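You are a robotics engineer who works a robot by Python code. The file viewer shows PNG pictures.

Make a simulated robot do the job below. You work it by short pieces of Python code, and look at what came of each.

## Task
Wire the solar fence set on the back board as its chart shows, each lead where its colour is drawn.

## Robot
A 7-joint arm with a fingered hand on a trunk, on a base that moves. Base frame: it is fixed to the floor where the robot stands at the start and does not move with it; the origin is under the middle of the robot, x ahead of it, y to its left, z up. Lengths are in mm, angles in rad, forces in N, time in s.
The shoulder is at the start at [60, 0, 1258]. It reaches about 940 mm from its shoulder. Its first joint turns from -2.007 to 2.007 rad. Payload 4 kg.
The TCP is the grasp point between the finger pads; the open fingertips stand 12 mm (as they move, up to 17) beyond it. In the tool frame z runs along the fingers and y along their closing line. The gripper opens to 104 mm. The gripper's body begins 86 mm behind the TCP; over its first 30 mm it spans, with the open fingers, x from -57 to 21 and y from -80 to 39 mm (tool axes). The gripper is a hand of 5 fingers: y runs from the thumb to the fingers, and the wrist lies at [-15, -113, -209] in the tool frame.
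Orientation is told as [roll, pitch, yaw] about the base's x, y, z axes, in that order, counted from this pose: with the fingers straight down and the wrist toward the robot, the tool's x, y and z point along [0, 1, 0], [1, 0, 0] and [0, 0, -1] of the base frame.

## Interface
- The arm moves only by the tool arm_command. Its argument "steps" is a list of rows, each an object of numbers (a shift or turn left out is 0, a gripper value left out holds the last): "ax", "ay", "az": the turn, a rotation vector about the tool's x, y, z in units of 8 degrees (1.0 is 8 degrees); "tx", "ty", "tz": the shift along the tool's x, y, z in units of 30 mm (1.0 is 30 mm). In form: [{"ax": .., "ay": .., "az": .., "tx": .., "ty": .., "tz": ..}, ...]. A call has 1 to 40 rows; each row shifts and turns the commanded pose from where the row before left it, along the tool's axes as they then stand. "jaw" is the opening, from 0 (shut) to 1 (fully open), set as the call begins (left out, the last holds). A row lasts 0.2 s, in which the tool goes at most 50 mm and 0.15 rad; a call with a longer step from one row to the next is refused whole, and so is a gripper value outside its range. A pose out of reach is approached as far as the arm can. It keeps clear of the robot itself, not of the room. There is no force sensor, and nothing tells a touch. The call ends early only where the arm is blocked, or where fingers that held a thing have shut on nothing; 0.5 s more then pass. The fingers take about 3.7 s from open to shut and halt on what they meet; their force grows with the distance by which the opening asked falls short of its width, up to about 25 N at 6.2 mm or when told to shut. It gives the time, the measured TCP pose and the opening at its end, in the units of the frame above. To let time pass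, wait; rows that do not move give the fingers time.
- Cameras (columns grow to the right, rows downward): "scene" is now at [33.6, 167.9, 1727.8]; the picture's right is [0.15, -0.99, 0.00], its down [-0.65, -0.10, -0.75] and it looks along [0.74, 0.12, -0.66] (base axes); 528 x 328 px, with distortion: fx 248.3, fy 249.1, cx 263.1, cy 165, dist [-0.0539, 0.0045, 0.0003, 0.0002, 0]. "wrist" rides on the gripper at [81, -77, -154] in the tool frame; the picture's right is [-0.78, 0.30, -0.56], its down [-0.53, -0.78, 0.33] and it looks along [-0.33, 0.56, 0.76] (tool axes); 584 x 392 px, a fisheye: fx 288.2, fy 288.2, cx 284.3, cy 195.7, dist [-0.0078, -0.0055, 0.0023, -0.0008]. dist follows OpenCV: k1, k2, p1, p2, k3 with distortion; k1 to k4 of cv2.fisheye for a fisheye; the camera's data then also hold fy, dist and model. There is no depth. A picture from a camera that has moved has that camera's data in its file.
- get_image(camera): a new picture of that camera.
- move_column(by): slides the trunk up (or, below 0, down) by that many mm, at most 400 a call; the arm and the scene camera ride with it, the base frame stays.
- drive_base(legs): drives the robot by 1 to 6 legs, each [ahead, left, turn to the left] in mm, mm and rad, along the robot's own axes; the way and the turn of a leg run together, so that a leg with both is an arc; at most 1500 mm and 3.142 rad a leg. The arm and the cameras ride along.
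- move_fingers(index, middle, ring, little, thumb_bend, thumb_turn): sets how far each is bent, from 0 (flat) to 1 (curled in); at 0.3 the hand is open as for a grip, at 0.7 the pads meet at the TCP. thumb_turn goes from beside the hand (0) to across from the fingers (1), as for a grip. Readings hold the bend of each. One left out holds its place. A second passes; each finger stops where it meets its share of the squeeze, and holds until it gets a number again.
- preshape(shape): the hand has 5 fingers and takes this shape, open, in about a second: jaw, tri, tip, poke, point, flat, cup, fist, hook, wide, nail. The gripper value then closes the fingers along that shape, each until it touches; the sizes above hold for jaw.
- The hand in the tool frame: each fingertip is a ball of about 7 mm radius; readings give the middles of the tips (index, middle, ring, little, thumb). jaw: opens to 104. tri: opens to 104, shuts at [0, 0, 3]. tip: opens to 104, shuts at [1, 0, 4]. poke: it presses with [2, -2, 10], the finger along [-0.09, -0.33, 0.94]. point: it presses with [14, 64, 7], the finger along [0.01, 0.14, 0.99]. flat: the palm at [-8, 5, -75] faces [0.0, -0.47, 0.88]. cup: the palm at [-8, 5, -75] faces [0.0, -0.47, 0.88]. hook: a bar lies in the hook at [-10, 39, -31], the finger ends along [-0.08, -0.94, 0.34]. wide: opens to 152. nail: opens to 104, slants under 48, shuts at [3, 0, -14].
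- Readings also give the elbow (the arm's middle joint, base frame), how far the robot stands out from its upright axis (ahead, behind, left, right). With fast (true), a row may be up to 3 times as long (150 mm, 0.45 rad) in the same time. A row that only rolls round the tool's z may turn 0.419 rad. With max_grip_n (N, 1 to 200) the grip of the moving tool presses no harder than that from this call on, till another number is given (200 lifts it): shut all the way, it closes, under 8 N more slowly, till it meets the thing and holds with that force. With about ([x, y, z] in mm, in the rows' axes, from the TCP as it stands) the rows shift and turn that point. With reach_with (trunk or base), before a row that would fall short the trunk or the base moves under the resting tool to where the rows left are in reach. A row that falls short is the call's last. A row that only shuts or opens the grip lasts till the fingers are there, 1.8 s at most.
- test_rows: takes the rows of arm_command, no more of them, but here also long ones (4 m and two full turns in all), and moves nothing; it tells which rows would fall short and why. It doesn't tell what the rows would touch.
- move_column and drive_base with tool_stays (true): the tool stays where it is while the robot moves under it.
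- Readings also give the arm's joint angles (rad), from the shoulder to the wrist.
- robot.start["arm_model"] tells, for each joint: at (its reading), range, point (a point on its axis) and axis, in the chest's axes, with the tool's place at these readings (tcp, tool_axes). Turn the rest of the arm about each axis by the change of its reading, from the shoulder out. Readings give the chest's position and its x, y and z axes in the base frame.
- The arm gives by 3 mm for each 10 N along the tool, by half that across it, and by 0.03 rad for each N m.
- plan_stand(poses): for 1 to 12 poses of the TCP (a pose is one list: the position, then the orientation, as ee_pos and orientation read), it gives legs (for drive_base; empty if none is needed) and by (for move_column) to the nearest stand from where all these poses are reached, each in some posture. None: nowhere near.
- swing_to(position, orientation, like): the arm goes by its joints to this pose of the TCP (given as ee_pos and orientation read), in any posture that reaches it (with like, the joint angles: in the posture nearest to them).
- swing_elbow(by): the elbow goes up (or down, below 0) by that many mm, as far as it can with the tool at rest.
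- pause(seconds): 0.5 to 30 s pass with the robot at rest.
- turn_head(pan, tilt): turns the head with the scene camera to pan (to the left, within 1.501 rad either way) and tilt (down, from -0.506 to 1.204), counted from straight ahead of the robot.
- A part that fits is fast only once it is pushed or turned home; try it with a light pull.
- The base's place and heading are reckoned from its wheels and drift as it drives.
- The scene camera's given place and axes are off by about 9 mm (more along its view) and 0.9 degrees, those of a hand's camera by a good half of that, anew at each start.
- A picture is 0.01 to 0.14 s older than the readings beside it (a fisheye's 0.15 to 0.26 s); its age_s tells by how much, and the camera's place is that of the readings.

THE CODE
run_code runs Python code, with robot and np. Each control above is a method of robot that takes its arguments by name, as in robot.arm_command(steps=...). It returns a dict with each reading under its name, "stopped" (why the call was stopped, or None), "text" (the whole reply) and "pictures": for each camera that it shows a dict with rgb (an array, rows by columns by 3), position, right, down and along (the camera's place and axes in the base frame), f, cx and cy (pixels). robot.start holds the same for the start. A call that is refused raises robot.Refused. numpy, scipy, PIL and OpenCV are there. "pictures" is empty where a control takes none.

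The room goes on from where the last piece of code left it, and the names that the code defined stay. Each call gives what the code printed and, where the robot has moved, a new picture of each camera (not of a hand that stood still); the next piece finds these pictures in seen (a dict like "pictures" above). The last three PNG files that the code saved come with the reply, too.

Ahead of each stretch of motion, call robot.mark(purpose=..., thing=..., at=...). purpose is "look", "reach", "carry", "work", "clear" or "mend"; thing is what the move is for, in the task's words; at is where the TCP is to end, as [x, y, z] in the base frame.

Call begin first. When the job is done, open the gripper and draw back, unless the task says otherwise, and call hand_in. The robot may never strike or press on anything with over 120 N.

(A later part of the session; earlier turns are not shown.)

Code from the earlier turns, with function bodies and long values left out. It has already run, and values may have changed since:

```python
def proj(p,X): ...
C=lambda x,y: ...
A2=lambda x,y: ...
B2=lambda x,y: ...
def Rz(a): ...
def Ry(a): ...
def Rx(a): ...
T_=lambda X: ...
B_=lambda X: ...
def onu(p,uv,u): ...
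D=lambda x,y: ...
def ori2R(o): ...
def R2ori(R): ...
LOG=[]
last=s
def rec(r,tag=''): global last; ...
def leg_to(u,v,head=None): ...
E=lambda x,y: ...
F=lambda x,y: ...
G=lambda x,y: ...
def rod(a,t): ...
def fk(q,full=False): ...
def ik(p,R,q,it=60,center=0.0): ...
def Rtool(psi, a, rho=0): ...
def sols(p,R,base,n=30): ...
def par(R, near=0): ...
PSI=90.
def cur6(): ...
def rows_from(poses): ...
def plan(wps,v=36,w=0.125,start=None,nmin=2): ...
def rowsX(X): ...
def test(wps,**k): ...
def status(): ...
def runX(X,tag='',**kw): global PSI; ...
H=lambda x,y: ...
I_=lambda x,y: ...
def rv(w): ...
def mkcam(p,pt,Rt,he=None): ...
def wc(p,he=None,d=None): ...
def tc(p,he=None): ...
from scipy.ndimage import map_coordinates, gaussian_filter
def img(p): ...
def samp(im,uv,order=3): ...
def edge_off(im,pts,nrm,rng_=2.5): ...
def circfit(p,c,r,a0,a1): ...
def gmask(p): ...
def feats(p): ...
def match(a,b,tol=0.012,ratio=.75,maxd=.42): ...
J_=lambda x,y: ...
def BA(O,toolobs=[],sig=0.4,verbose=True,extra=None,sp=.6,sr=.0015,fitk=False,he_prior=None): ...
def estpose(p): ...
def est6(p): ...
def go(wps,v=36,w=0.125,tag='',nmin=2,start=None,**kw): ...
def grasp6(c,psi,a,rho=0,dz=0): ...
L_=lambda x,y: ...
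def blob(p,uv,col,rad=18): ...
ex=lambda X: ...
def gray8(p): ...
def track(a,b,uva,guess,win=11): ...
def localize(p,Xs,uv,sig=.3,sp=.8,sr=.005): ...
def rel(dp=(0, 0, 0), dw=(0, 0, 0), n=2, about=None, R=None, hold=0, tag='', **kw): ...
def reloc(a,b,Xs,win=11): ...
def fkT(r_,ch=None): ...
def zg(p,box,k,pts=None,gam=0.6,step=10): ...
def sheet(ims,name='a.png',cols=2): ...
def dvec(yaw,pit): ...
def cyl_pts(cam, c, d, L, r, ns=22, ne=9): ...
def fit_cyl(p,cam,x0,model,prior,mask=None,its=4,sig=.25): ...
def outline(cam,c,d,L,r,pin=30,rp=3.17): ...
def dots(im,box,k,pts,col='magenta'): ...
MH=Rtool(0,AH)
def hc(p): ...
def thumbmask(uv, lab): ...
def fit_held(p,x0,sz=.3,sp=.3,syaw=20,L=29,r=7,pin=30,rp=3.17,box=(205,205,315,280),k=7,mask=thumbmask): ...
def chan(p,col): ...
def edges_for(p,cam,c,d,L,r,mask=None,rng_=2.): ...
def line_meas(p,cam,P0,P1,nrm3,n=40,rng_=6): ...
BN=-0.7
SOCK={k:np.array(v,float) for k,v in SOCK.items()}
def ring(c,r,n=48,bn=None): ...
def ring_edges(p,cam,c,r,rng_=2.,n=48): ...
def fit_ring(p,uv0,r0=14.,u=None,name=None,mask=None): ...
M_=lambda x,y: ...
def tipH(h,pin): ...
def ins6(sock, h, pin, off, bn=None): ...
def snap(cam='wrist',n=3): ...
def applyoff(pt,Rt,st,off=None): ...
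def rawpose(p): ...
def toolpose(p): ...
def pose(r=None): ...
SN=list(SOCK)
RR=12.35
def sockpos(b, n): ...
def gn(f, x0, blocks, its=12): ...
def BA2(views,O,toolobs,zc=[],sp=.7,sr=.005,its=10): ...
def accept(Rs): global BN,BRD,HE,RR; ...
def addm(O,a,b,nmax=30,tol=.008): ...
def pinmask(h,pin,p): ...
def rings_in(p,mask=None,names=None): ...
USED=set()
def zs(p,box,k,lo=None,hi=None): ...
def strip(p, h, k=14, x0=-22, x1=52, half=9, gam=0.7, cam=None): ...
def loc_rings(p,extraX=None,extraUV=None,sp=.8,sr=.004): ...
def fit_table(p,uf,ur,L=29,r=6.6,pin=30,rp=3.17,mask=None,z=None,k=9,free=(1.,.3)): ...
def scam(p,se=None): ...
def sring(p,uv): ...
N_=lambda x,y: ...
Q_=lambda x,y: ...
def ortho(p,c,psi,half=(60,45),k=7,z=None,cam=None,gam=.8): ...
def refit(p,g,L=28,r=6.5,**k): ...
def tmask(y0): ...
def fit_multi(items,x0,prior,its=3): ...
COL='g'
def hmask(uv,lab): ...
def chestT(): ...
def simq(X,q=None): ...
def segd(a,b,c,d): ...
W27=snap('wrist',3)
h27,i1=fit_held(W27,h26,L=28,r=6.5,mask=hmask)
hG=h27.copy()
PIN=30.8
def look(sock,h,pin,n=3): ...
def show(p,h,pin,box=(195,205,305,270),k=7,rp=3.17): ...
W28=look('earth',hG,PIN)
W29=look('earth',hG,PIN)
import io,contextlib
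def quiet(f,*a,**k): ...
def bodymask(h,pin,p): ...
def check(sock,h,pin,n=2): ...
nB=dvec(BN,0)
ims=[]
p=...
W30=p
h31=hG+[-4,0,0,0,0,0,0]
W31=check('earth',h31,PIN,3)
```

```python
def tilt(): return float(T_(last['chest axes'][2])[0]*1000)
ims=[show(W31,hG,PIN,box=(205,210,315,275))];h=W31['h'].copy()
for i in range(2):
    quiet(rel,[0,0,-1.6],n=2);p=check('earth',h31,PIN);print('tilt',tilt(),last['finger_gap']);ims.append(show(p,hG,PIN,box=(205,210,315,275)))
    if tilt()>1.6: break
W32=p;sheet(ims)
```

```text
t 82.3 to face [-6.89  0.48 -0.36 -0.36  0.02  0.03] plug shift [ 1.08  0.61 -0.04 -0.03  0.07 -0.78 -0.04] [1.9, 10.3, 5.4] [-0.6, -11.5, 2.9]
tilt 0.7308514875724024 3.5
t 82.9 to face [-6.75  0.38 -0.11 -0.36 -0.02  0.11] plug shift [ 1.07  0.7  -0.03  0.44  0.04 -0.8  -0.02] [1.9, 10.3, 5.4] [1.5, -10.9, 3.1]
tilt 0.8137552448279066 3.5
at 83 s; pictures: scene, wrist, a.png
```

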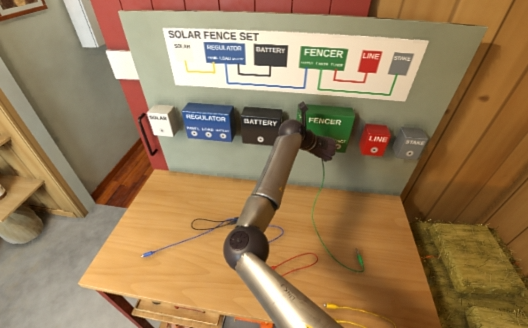

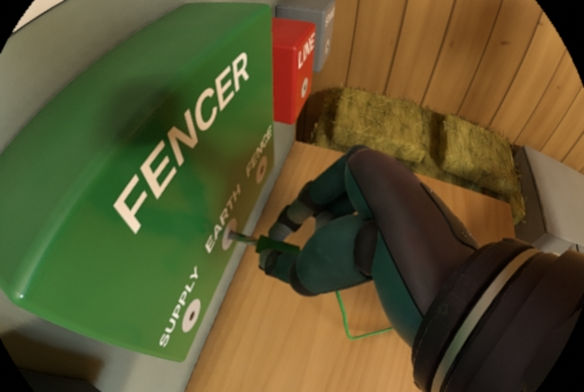

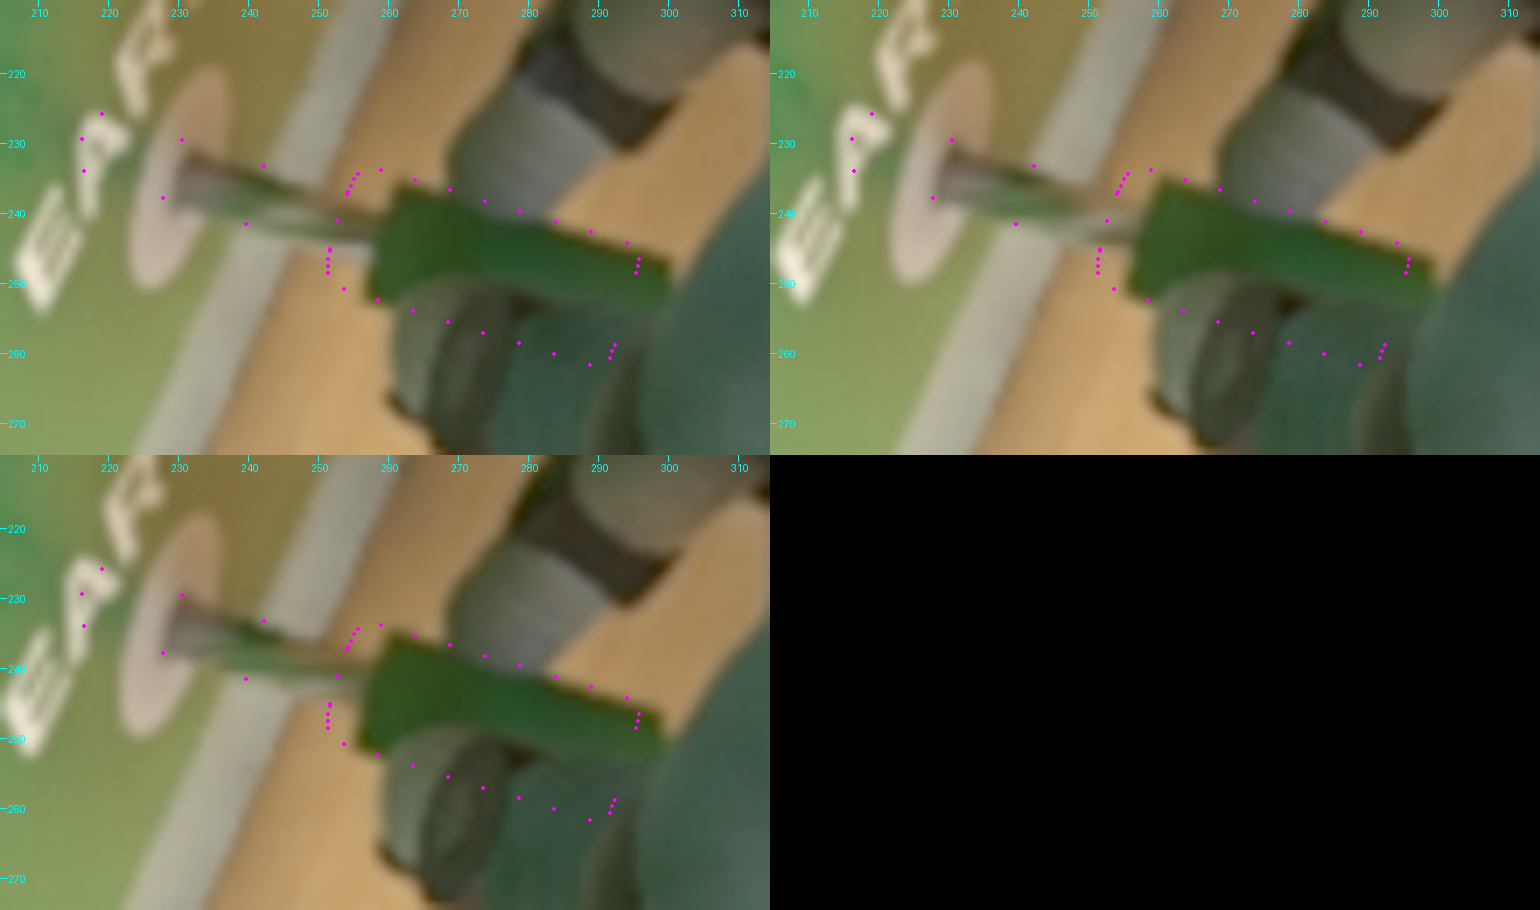

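```python
rec(robot.pause(seconds=.6));W33=check('earth',h31,PIN,3);print(tilt(),last['finger_gap'])
sheet([show(W32,hG,PIN,box=(205,210,315,275)),show(W33,hG,PIN,box=(205,210,315,275)),zs(W33,(215,215,270,255),14),zs(W31,(215,215,270,255),14)])
```

```text
t 83.5 to face [-6.52  0.33  0.55 -0.38 -0.1   0.22] plug shift [ 1.39  0.63 -0.04  0.19  0.05 -0.77 -0.03] [1.9, 10.3, 5.4] [1.5, -10.9, 3.1]
0.6749321972253277 3.5
at 84 s; pictures: scene, wrist, a.png
```

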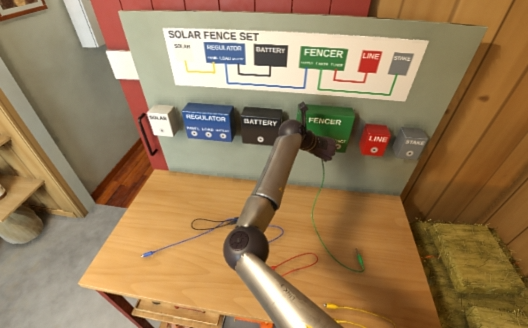

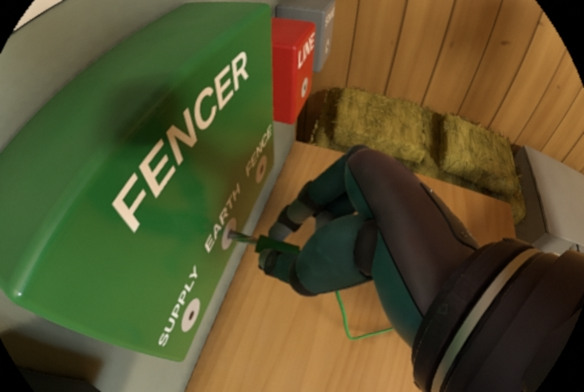

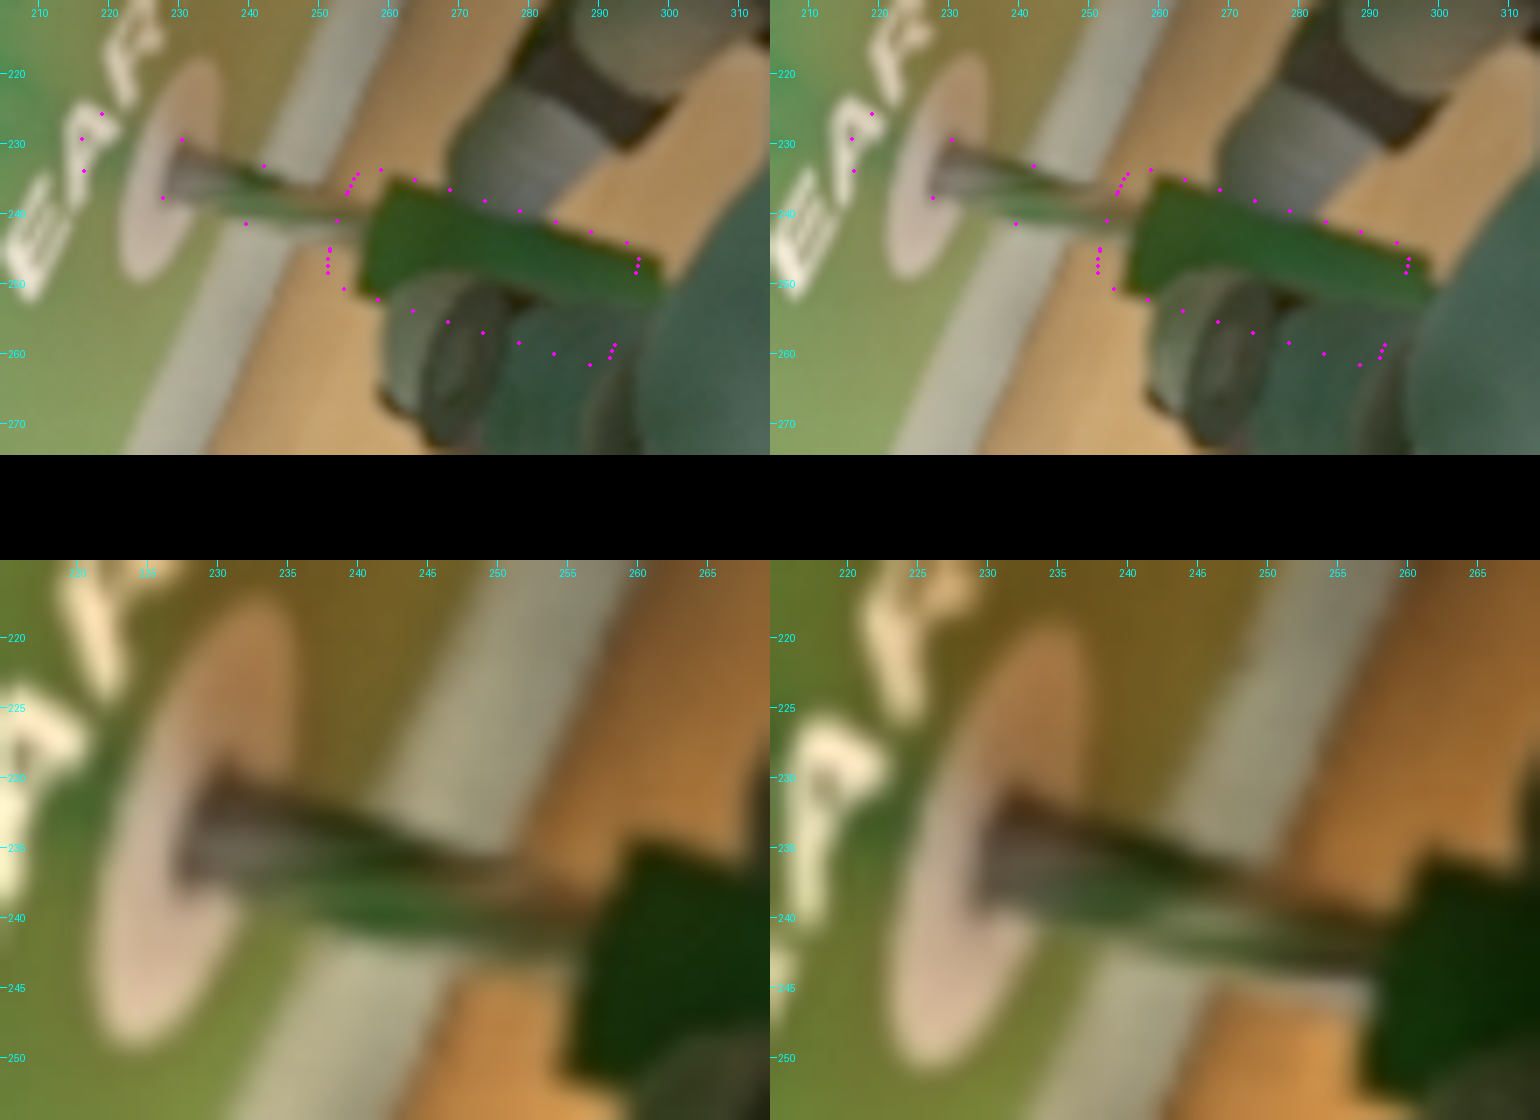

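```python
def front_search(p,h):
    # find the body's front edge along the axis, robust to big slips
    c=hc(p);d=dvec(h[3],h[4]);w=c['position']-h[:3];e1=w-(w@d)*d;e1/=np.linalg.norm(e1);e2=np.cross(d,e1)
    xs=np.arange(h[5]/2+8,h[5]/2-12,-.1);v=0
    for y in(3,4,5): v=v+samp(chan(p,COL)[200:280,200:320],proj(c,h[:3]+xs[:,None]*d+y*e2+np.sqrt(h[6]**2-y*y)*e1)-200)[:,0]
    return xs[np.gradient(gaussian_filter(v,4)).argmax()]-h[5]/2
def check(sock,h,pin,n=2):
    p=snap('wrist',n);h0=h.copy();h0[:3]+=front_search(p,h)*dvec(h[3],h[4])
    hh,_=quiet(fit_held,p,h0,L=h[5],r=h[6],mask=hmask);p['h']=hh
    quiet(rings_in,p,bodymask(h0,pin+10,p),[k for k in SN if abs(SOCK[k][1]-SOCK[sock][1])<160]);quiet(loc_rings,p)
    p['tf']=ins6(SOCK[sock],h,pin,0)-est6(p);p['slip']=(tipH(hh,0)-tipH(h,0))[0]
    print('t',last['t'],'to face',p['tf'].round(2),'slip',p['slip'].round(2),'dy,dyaw',(hh-h)[[1,3]].round(2),'depth',(p['slip']-p['tf'][0]).round(2),'tilt',round(tilt(),2),last['finger_gap'],p['read']['fingertips'][0],p['read']['fingertips'][4]);return p
robot.mark(purpose='work',thing='green lead into EARTH',at=B_(ins6(SOCK['earth'],hG,30,-32)[:3]).round().tolist())
quiet(rel,nB*6,n=4,hold=3,jaw=0.0,max_grip_n=22)
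W34=check('earth',hG,PIN,3)
BX=(205,210,315,275)
sheet([show(W33,hG,PIN,box=BX),show(W34,hG,PIN,box=BX)])
```

```text
t 85.0 to face [-12.21   0.16  -0.64  -0.2    0.11   0.28] slip -4.69 dy,dyaw [1.  0.9] depth 7.52 tilt -0.79 3.7 [1.5, 9.0, 4.3] [1.0, -10.7, 2.8]
at 85 s; pictures: scene, wrist, a.png
```

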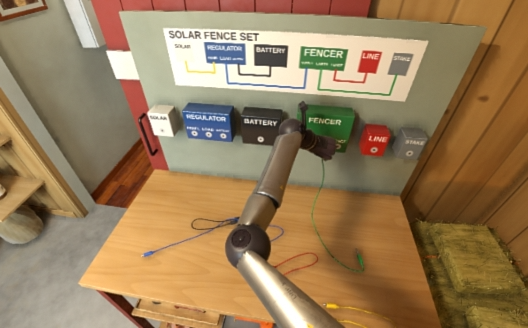

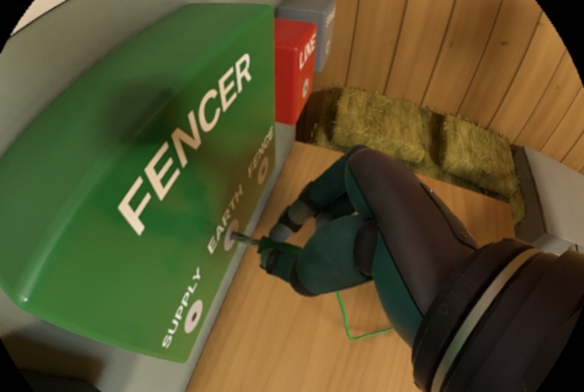

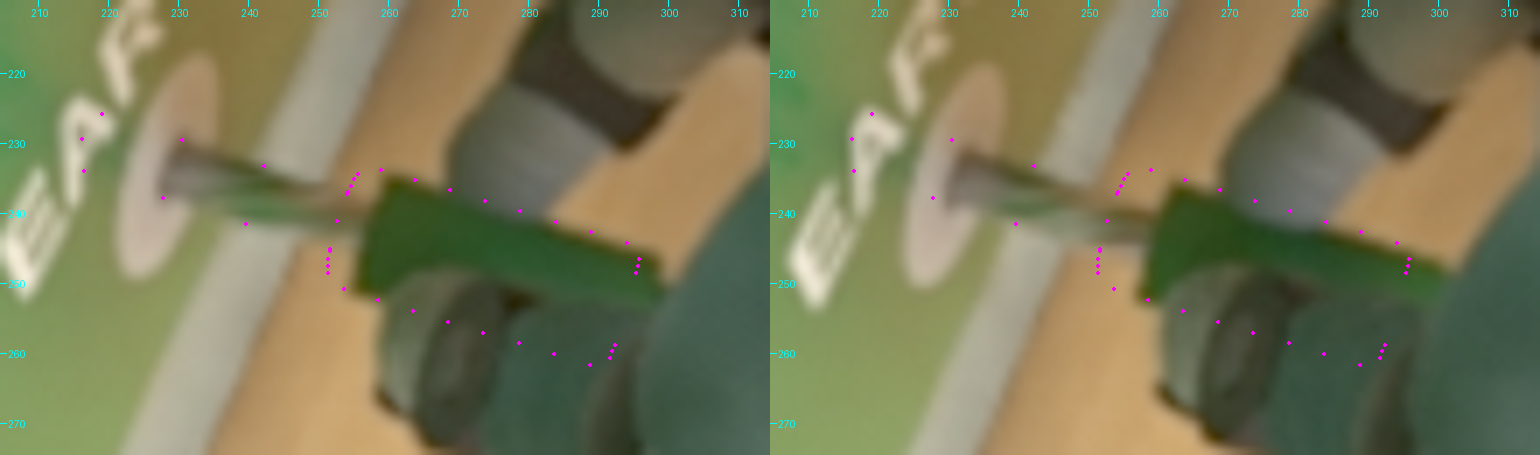

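```python
robot.mark(purpose='mend',thing='green lead in EARTH',at=B_([1032,-212,1158]).round().tolist())
quiet(rel,-nB*6+[0,0,1.5],n=2,hold=0,max_grip_n=8)
quiet(rel,[0,0,0],n=1,hold=3,jaw=0.19)
W35=check('earth',hG,PIN,3)
sheet([show(W34,hG,PIN,box=BX),show(W35,hG,PIN,box=BX)])
```

```text
t 87.8 to face [-13.4   -0.07   1.66  -0.35  -0.02   0.1 ] slip -5.48 dy,dyaw [-0.21 -1.29] depth 7.92 tilt 2.06 20.2 [-0.6, 17.2, 3.8] [0.9, -18.7, 3.5]
at 88 s; pictures: scene, wrist, a.png
```

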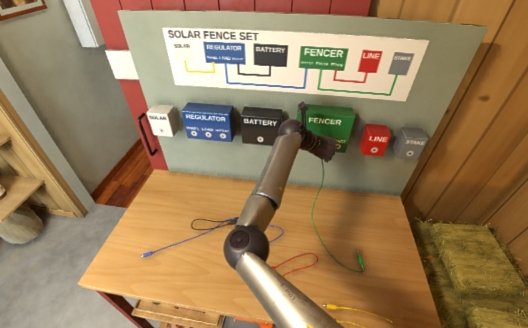

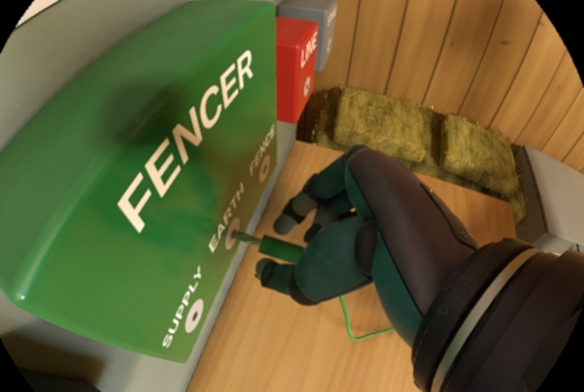

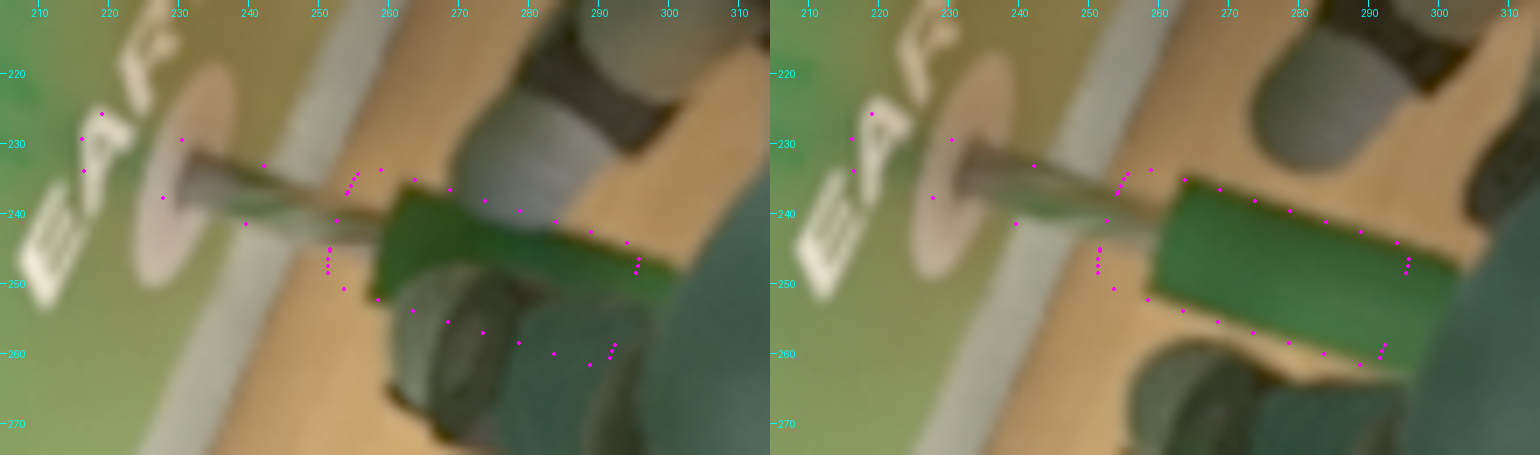

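```python
def axis6(sock,back,dz=0):
    # pinch point on the socket's axis, 'back' mm in front of the face
    return grasp6(SOCK[sock]-back*dvec(BN,0),BN,36,dz=dz)
PT=np.array([0.5,-0.3,3.7])
def runX(X,tag='',hold=0,**kw):
    global PSI
    rows=rowsX(X)+[{'tx':0.0}]*hold
    for i in range(0,len(rows),40):
        r=rec(robot.arm_command(steps=rows[i:i+40],**kw),tag)
        if r['stopped']: break
    PSI=X[-1][3]
    status(); print('   err',(cur6()-X[-1]).round(2),'tilt',round(tilt(),2))
    return r
w=axis6('earth',PIN-7.9+14+5,dz=-1.0);print(w-est6(W35))
go([w],v=6,start=est6(W35),hold=2)
hN=np.array([7.6,0.3,-1.7,0,0,28.3,6.5])
W36=check('earth',hN,PIN,3)
quiet(rel,[0,0,0],n=1,hold=2,jaw=0.0,max_grip_n=18)
W37=check('earth',hN,PIN,3)
quiet(rel,-nB*2.5,n=2,hold=3)
W38=check('earth',hN,PIN,3)
BX=(195,205,305,270)
sheet([show(p,hN,PIN,box=BX) for p in (W36,W37,W38)])
```

```text
[-9.944 -0.339 -2.887 -1.185 -0.002  0.099]
t 89.1 pose [1030.2 -212.4 1157.7   -0.9   35.7   -0.1] gap 19.9 q [-0.812, 1.623, -1.871, 1.061, 1.201, 1.14, 1.635] elbow [ 562.  -15. 1239.] chest [ 261. -264. 1257.]
   err [-1.66 -0.47 -0.88 -0.44 -0.3  -0.06] tilt 2.03
t 89.1 to face [-7.27 -0.41  0.26  0.41  0.14  0.  ] slip -0.33 dy,dyaw [ 0.4 -1.5] depth 6.94 tilt 2.03 19.9 [-0.6, 17.2, 3.8] [0.9, -18.7, 3.5]
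t 90.9 to face [-7.24 -0.49  0.16  0.21  0.21 -0.09] slip 0.16 dy,dyaw [-0.26 -1.12] depth 7.4 tilt 2.12 8.5 [1.0, 10.7, 4.0] [-0.5, -11.3, 2.8]
t 92.2 to face [-2.67  3.01  1.37 -0.06  0.29  0.1 ] slip 0.48 dy,dyaw [-0.43 -1.03] depth 3.15 tilt 1.98 8.5 [1.0, 10.7, 4.0] [-0.5, -11.3, 2.8]
at 92 s; pictures: scene, wrist, a.png
```

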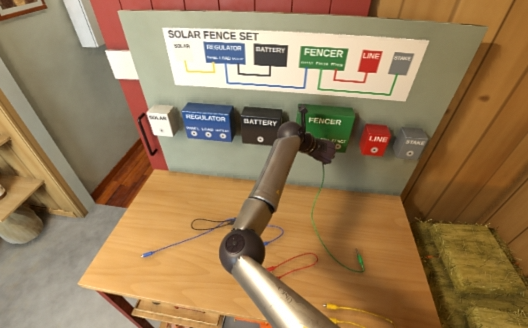

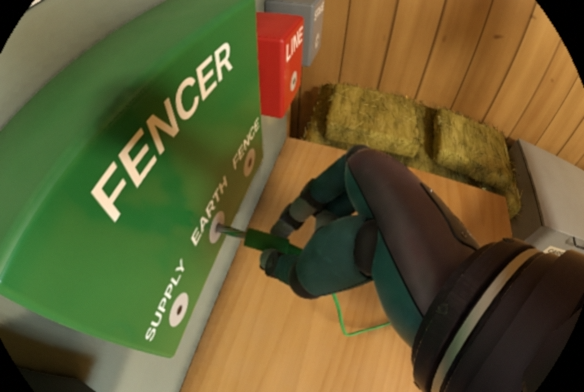

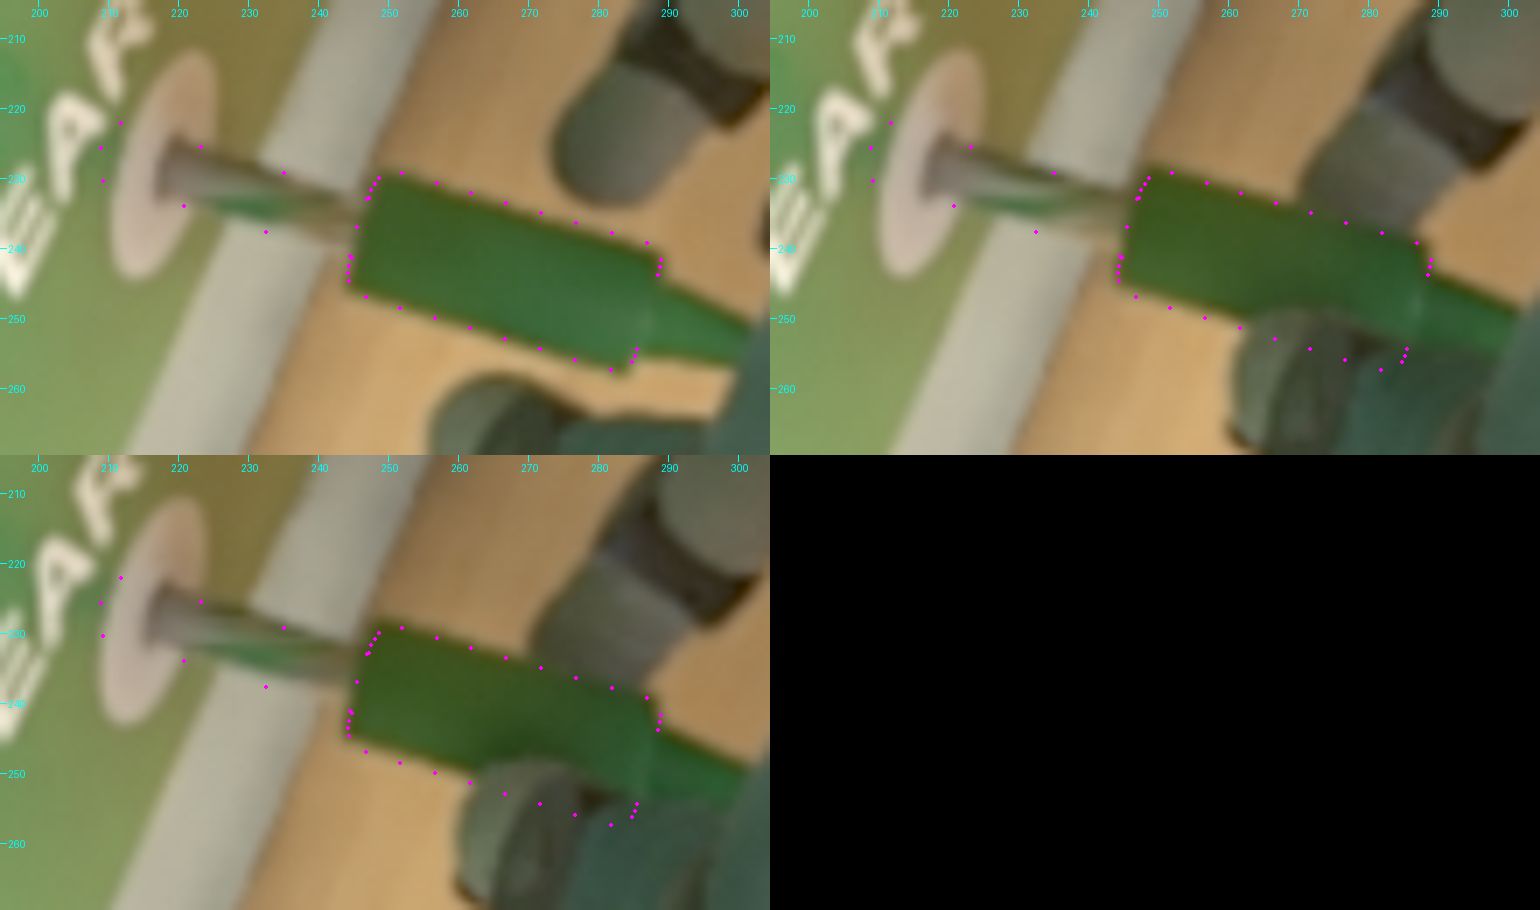

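```python
def rings_in(p,mask=None,names=None,R_=5):
    c=wc(p);g=gaussian_filter(img(p)@np.array([.3,.59,.11]),.5)
    ns=[n for n in names or SN if n!='solar' and n not in USED and (lambda uv:6<uv[0]<300 and 6<uv[1]<385 and np.hypot(uv[0]-284,uv[1]-196)<295)(proj(c,SOCK[n]))]
    G_=np.array([(i,j) for i in np.arange(-R_,R_+.1,.5) for j in np.arange(-R_,R_+.1,.5)])
    for n in ns:
        uv=proj(c,ring(SOCK[n],RR));tg=np.roll(uv,-1,0)-np.roll(uv,1,0);nn=np.c_[tg[:,1],-tg[:,0]];nn/=np.linalg.norm(nn,axis=1)[:,None]
        if ((uv-uv.mean(0))*nn).sum()<0: nn=-nn
        ok=np.ones(len(uv),bool) if mask is None else ~mask(uv)
        if ok.sum()<14: continue
        f=lambda s_:map_coordinates(g,np.moveaxis((G_[:,None]+(uv+s_*nn)[ok][None])[...,::-1],-1,0),order=1,mode='nearest')
        sc=np.clip(f(-1)-f(1),-15,15).mean(1)
        if sc.max()>7: fit_ring(p,proj(c,SOCK[n])+G_[np.argsort(sc)[-3:]].mean(0),r0=RR,name=n,mask=mask)
W38['rings']={};W38['d']=np.zeros(6);rings_in(W38,bodymask(hN,PIN+10,W38),['supply','earth','fence']);loc_rings(W38);print(ins6(SOCK['earth'],hN,PIN,0)-est6(W38))
quiet(rel,nB*7,n=4,hold=3)
W39=check('earth',hN,PIN,3)
sheet([show(p,hN,PIN,box=BX) for p in (W38,W39)])
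```

```text
supply uv [178.63 309.38] v,z,r [-148.56 1151.09   12.72] rms 0.12 48
earth uv [216.72 226.72] v,z,r [-216.59 1150.45   12.69] rms 0.17 35
fence uv [249.13 162.07] v,z,r [-284.99 1149.71   12.59] rms 0.2 48
d [ 2.71  1.39 -0.29  0.09 -1.93  3.85]
[-6.427 -0.577  0.911  0.129  0.249 -0.04 ]
t 93.8 to face [-8.74  1.02  0.57  0.31  0.4  -0.17] slip -1.84 dy,dyaw [-0.2   0.82] depth 6.9 tilt 0.54 8.4 [1.0, 10.7, 4.0] [-2.7, -11.3, 3.1]
at 94 s; pictures: scene, wrist, a.png
```

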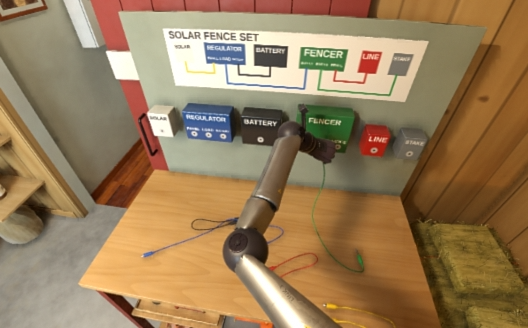

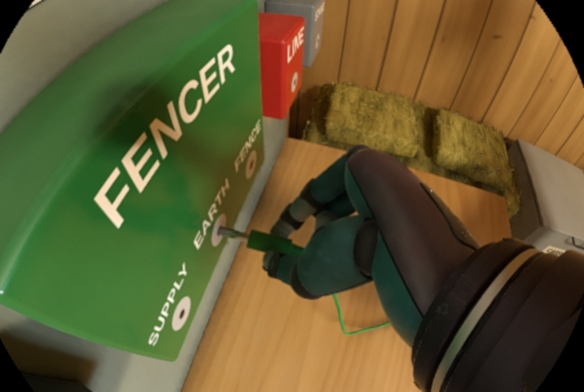

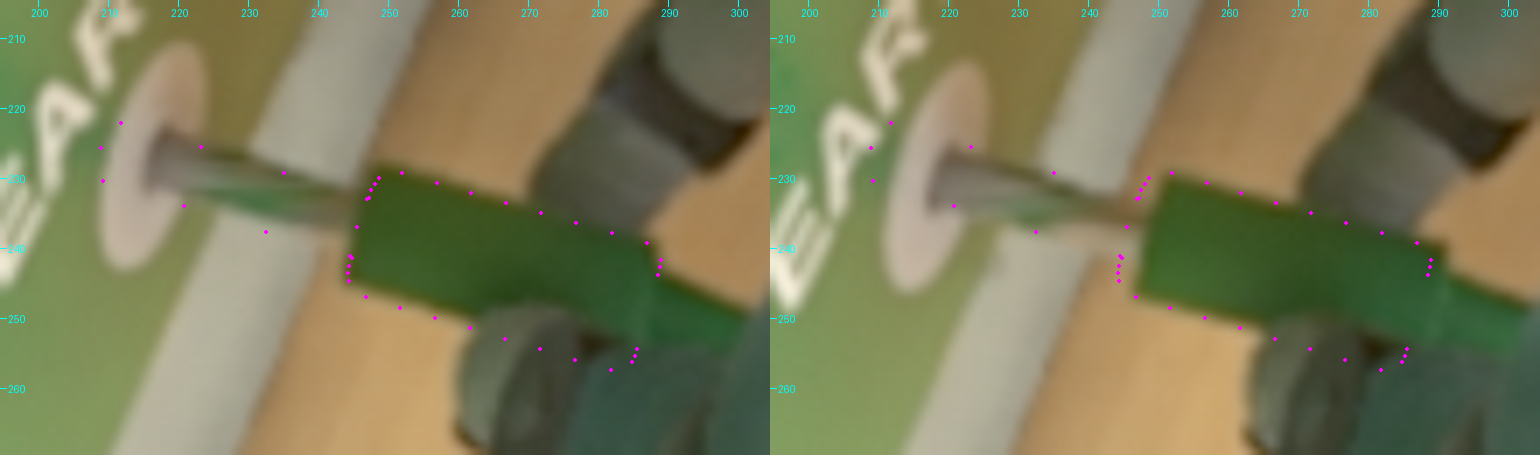

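```python
ims=[show(W39,hN,PIN,box=BX)]
for i in range(2):
    quiet(rel,nB*5+[0,.5,-1.3],n=3,hold=3,jaw=0.0,max_grip_n=200)
    p=check('earth',hN,PIN,2);ims.append(show(p,hN,PIN,box=BX))
    if p['depth']>10 or p['slip']<-5.5: break
W40=p
sheet(ims)
```

```text
t 95.1 to face [-9.73  0.55  0.8   0.54  0.5  -0.15] slip -2.57 dy,dyaw [-0.75  1.64] depth 7.17 tilt -0.55 7.5 [0.7, 11.8, 4.0] [-3.5, -10.4, 2.3]
Traceback (most recent call last):
  File "code68", line 6, in <module>
    if p['depth']>10 or p['slip']<-5.5: break
       ~^^^^^^^^^
KeyError: 'depth'
at 95 s; pictures: scene, wrist
```

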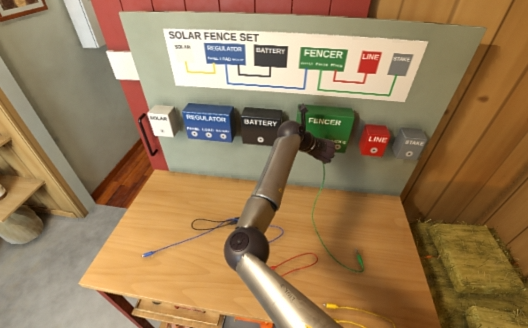

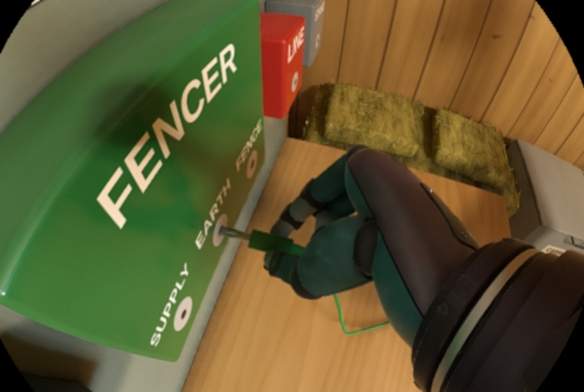

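```python
ims=[show(p,hN,PIN,box=BX)];over=11.5;dzc=-1.3
for i in range(2):
    quiet(rel,nB*4.5+[0,.4,-1.],n=3,hold=2);over+=4.5;dzc-=1
    p=check('earth',hN,PIN,2);ims.append(show(p,hN,PIN,box=BX));p['depth']=p['slip']-p['tf'][0]
    if p['depth']>10 or p['slip']<-6.5: break
W40=p
if p['depth']<10:
    quiet(rel,-nB*(over-3)+[0,-1,-dzc],n=3,hold=3);W41=check('earth',hN,PIN,2);ims.append(show(W41,hN,PIN,box=BX))
sheet(ims)
```

```text
t 96.2 to face [-12.41  -0.15   0.1    0.68   0.54  -0.35] slip -5.54 dy,dyaw [-1.28  0.97] depth 6.87 tilt -1.27 7.3 [0.7, 11.8, 4.0] [-5.1, -9.3, 1.4]
t 97.4 to face [-14.67  -0.56   0.1    0.75   0.6   -0.26] slip -7.78 dy,dyaw [-1.45  1.38] depth 6.89 tilt -1.93 7.0 [0.7, 11.8, 4.0] [-6.5, -9.0, 1.0]
t 98.9 to face [-7.58  1.02  1.07  0.2   0.16 -0.28] slip -5.13 dy,dyaw [-1.08  1.73] depth 2.45 tilt 1.73 6.4 [0.7, 11.8, 4.0] [-5.9, -9.5, 1.3]
at 99 s; pictures: scene, wrist, a.png
```

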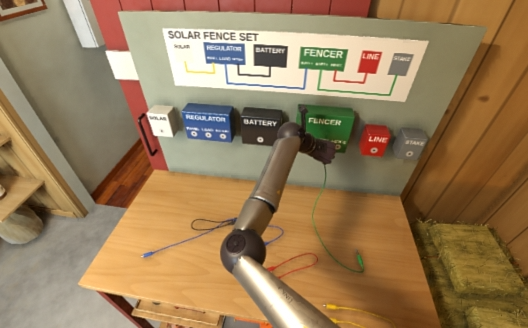

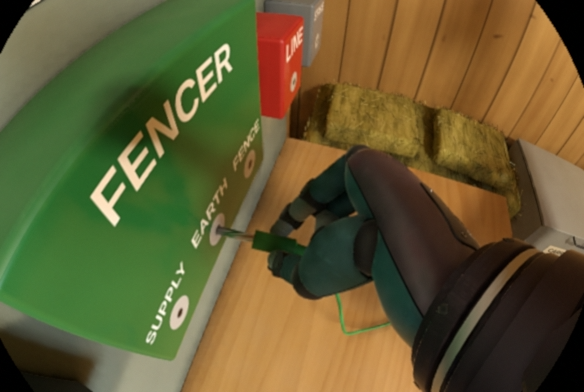

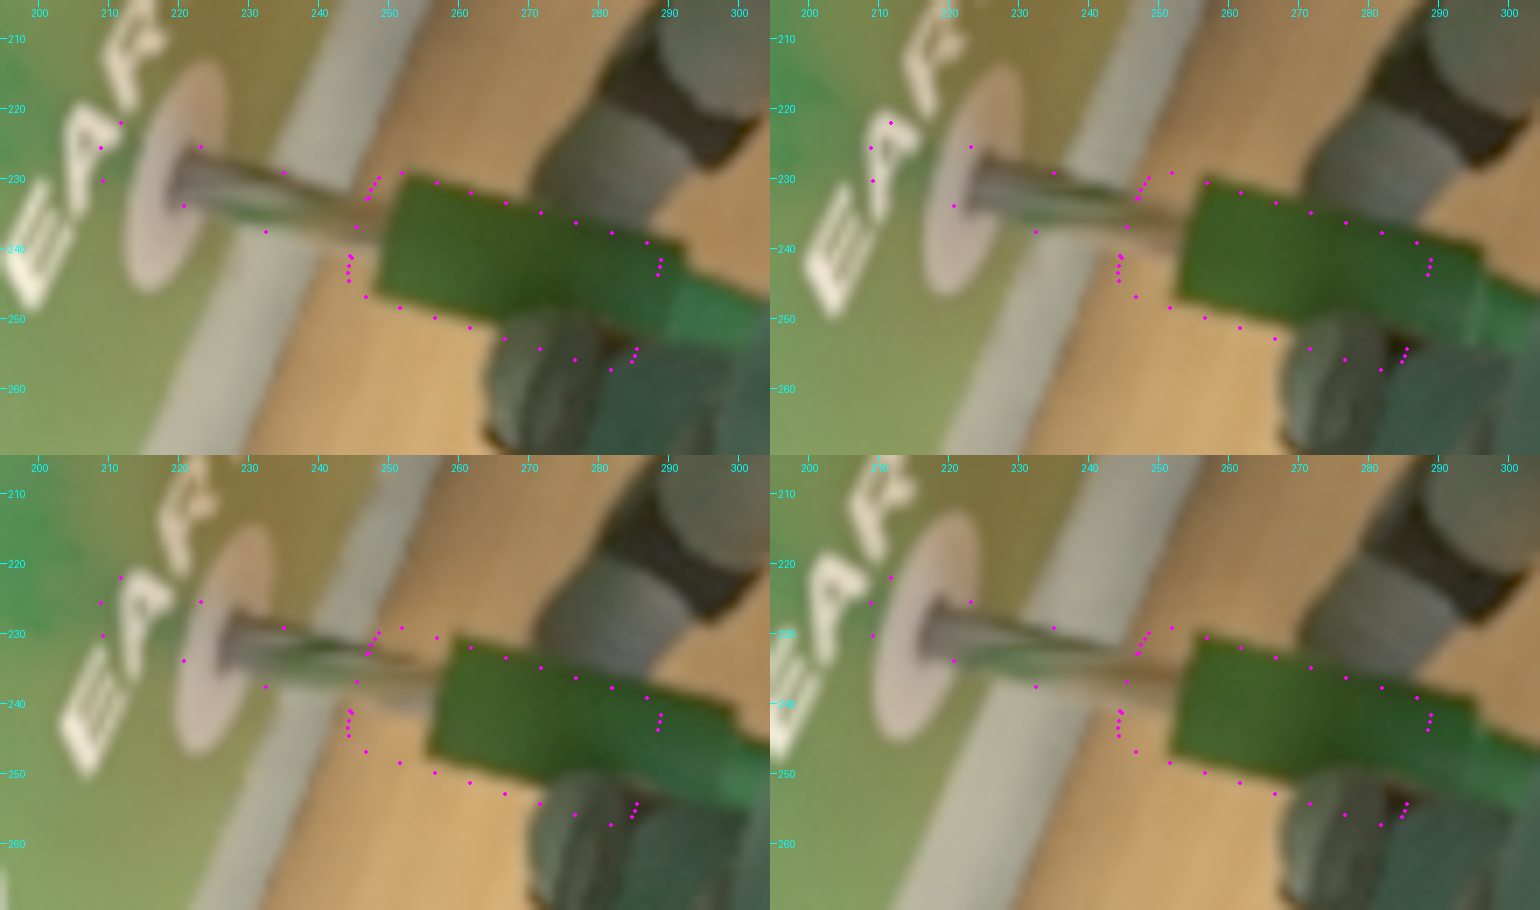

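```python
_check=check
def check(sock,h,pin,n=2):
    p=_check(sock,h,pin,n);p['depth']=p['slip']-p['tf'][0]
    p['lat']=(p['h']-h)[1]-p['tf'][1]+.46*p['tf'][2];print('      in-picture offset',p['lat'].round(2));return p
E1=np.array([0,.42,.907]);E2=np.array([0,.907,-.42])
h=W41['h'].copy();print(h)
w=ins6(SOCK['earth'],h,PIN,-10);print((w-est6(W41)).round(2))
quiet(go,[w],v=3,start=est6(W41),hold=3,max_grip_n=14)
p=check('earth',h,PIN);ims=[show(p,h,PIN,box=BX)]
mouth=MH.T@tipH(h,PIN-5)
for i in range(4):
    if p['depth']>8.6: break
    quiet(rel,dw=E2*1.6,about=mouth,n=2,hold=3);p=check('earth',h,PIN);ims.append(show(p,h,PIN,box=BX))
W42=p;sheet(ims)
```

```text
[ 2.358 -0.776 -1.683  1.731  0.034 28.529  6.483]
[ 7.58  2.06  1.06 -1.53  0.12 -0.28]
t 100.6 to face [-7.5  -0.04 -0.51  0.33  0.17 -0.06] slip -0.18 dy,dyaw [-0.24  1.36] depth 7.32 tilt 0.87 7.6 [3.5, 11.2, 5.2] [-4.7, -10.4, 2.5]
      in-picture offset -0.44
t 101.8 to face [-9.61 -1.82 -2.24  0.69  1.38  0.15] slip -1.28 dy,dyaw [-0.15 -1.23] depth 8.33 tilt 1.37 8.8 [1.2, 13.5, 3.9] [-4.7, -10.4, 2.5]
      in-picture offset 0.64
t 102.9 to face [-9.57 -2.24 -3.69  1.32  2.77  0.14] slip -1.12 dy,dyaw [-0.01 -1.25] depth 8.45 tilt 1.78 8.8 [1.0, 11.8, 4.0] [-4.7, -10.4, 2.5]
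      in-picture offset 0.53
t 104.1 to face [-10.03  -2.36  -4.37   1.93   4.25   0.64] slip -0.26 dy,dyaw [-0.25  0.2 ] depth 9.77 tilt 1.59 8.8 [3.8, 13.2, 4.5] [-4.0, -8.7, 2.2]
      in-picture offset 0.1
at 104 s; pictures: scene, wrist, a.png
```

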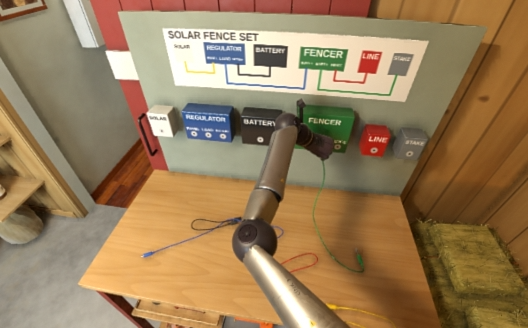

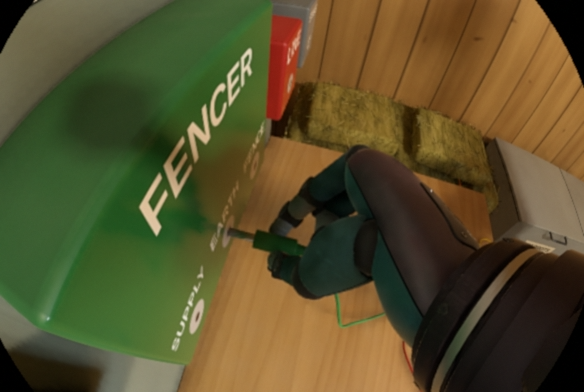

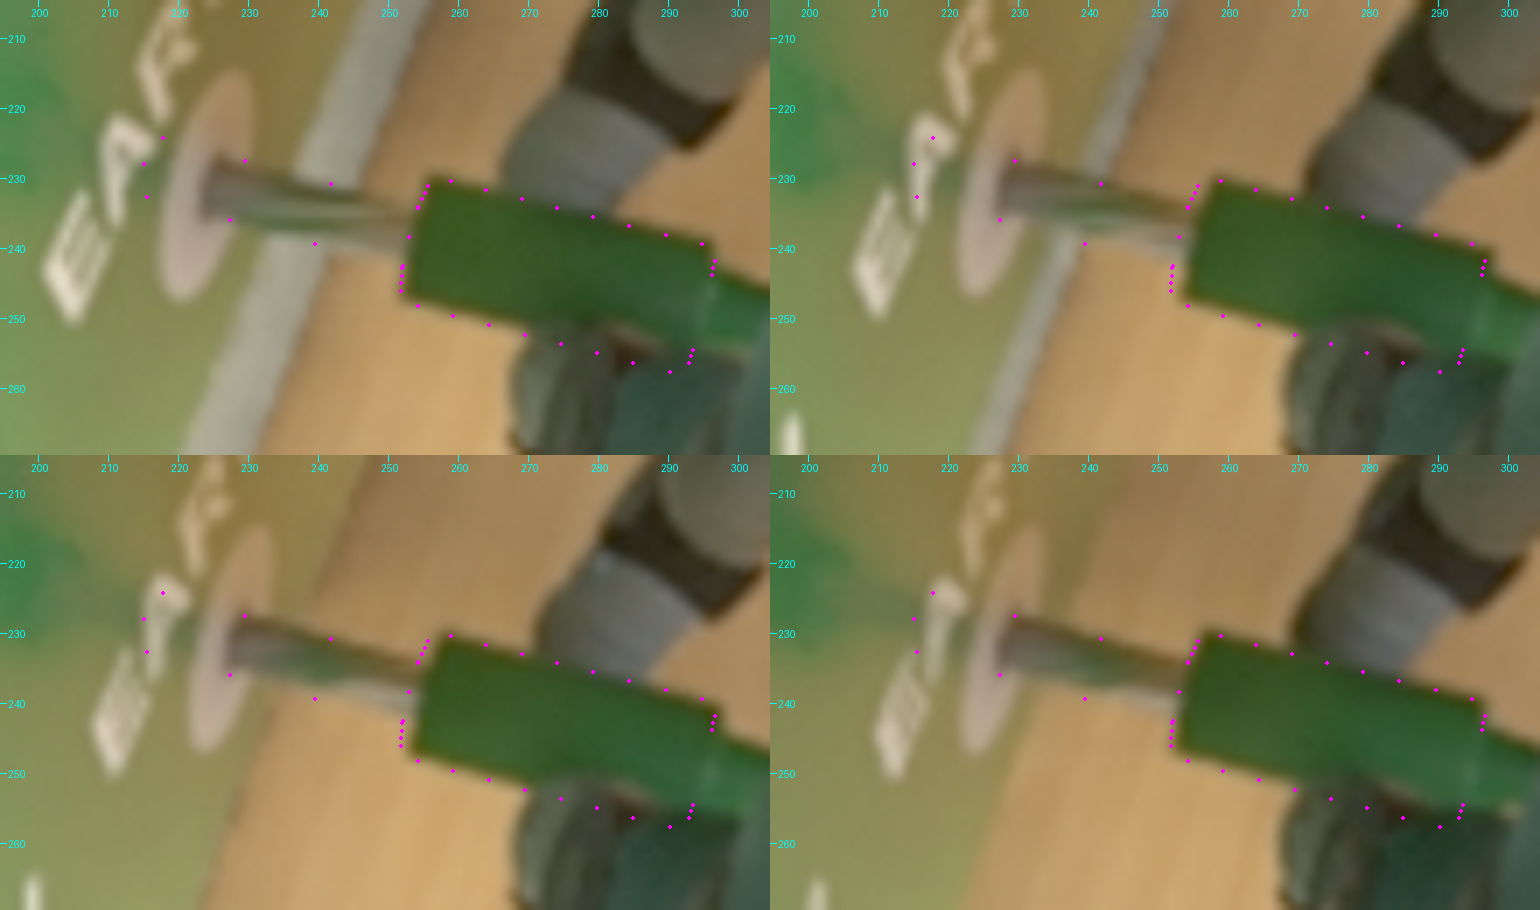

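```python
for t_,r_ in LOG[-14:]: print(r_['t'],T_(r_['chest position']).round(1),(T_(r_['chest axes'][2])*1000)[:2],T_(r_['ee_pos']).round(1),fk(r_['joint angles'])[0].round(1),r_['finger_gap'])
ims=[show(W42,h,PIN,box=BX)]
quiet(rel,nB*3.5,n=3,hold=3);p=check('earth',h,PIN);ims.append(show(p,h,PIN,box=BX))
if p['depth']>12.3:
    quiet(rel,nB*5,n=3,hold=3);p=check('earth',h,PIN);ims.append(show(p,h,PIN,box=BX))
W43=p;print(list(p['rings']));sheet(ims)
```

```text
86.0 [ 260.  -263.4 1257.1] [0.787 1.882] [1038.8 -207.7 1163.4] [776.9  65.4 -93. ] 4.1
87.8 [ 260.8 -263.8 1256.9] [2.061 1.625] [1039.1 -208.4 1161.4] [777.2  64.6 -94.6] 20.2
89.1 [ 260.8 -263.8 1256.9] [2.034 1.764] [1029.  -208.  1157.7] [766.3  65.9 -97.3] 19.9
90.9 [ 260.9 -263.8 1256.9] [2.117 1.708] [1029.2 -207.9 1157.7] [766.2  65.8 -98.3] 8.5
92.2 [ 260.6 -263.8 1256.9] [1.978 1.681] [1026.7 -207.9 1157.5] [764.3  65.8 -97.9] 8.5
93.8 [ 258.5 -263.7 1259.9] [0.536 1.689] [1029.9 -209.5 1157.5] [ 769.7   63.8 -101.1] 8.4
95.1 [ 257. -264. 1259.] [-0.546  1.695] [1031.1 -209.7 1156.5] [ 772.1   63.7 -102. ] 7.5
96.2 [ 257.  -263.2 1258.5] [-1.267  1.699] [1034.7 -208.5 1158.1] [ 775.9   64.4 -101.9] 7.3
97.4 [ 255.9 -263.1 1259.2] [-1.932  1.786] [1035.3 -207.5 1157.2] [ 778.6   65.7 -102. ] 7.0
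98.9 [ 261.2 -264.7 1258.9] [1.728 1.488] [1028.5 -208.4 1156.5] [ 765.8   64.6 -100.3] 6.4
100.6 [ 259.3 -263.5 1259.7] [0.868 1.465] [1034.9 -207.3 1158.5] [773.4  66.4 -99.4] 7.6
101.8 [ 260.  -264.6 1259.4] [1.367 1.49 ] [1035.9 -205.5 1159.8] [774.4  67.9 -97.7] 8.8
102.9 [ 260.3 -264.5 1259.4] [1.784 1.571] [1036.2 -206.6 1162. ] [774.1  68.7 -95.7] 8.8
104.1 [ 260.1 -264.7 1259.2] [1.589 1.461] [1035.8 -206.  1161.7] [774.   68.5 -94.6] 8.8
t 105.8 to face [-11.71  -1.98  -4.26   2.11   4.35   0.58] slip -0.16 dy,dyaw [-0.67  0.89] depth 11.55 tilt 1.34 8.7 [1.7, 13.3, 3.8] [-4.5, -9.0, 2.5]
      in-picture offset -0.65
['supply', 'earth', 'fence']
at 106 s; pictures: scene, wrist, a.png
```

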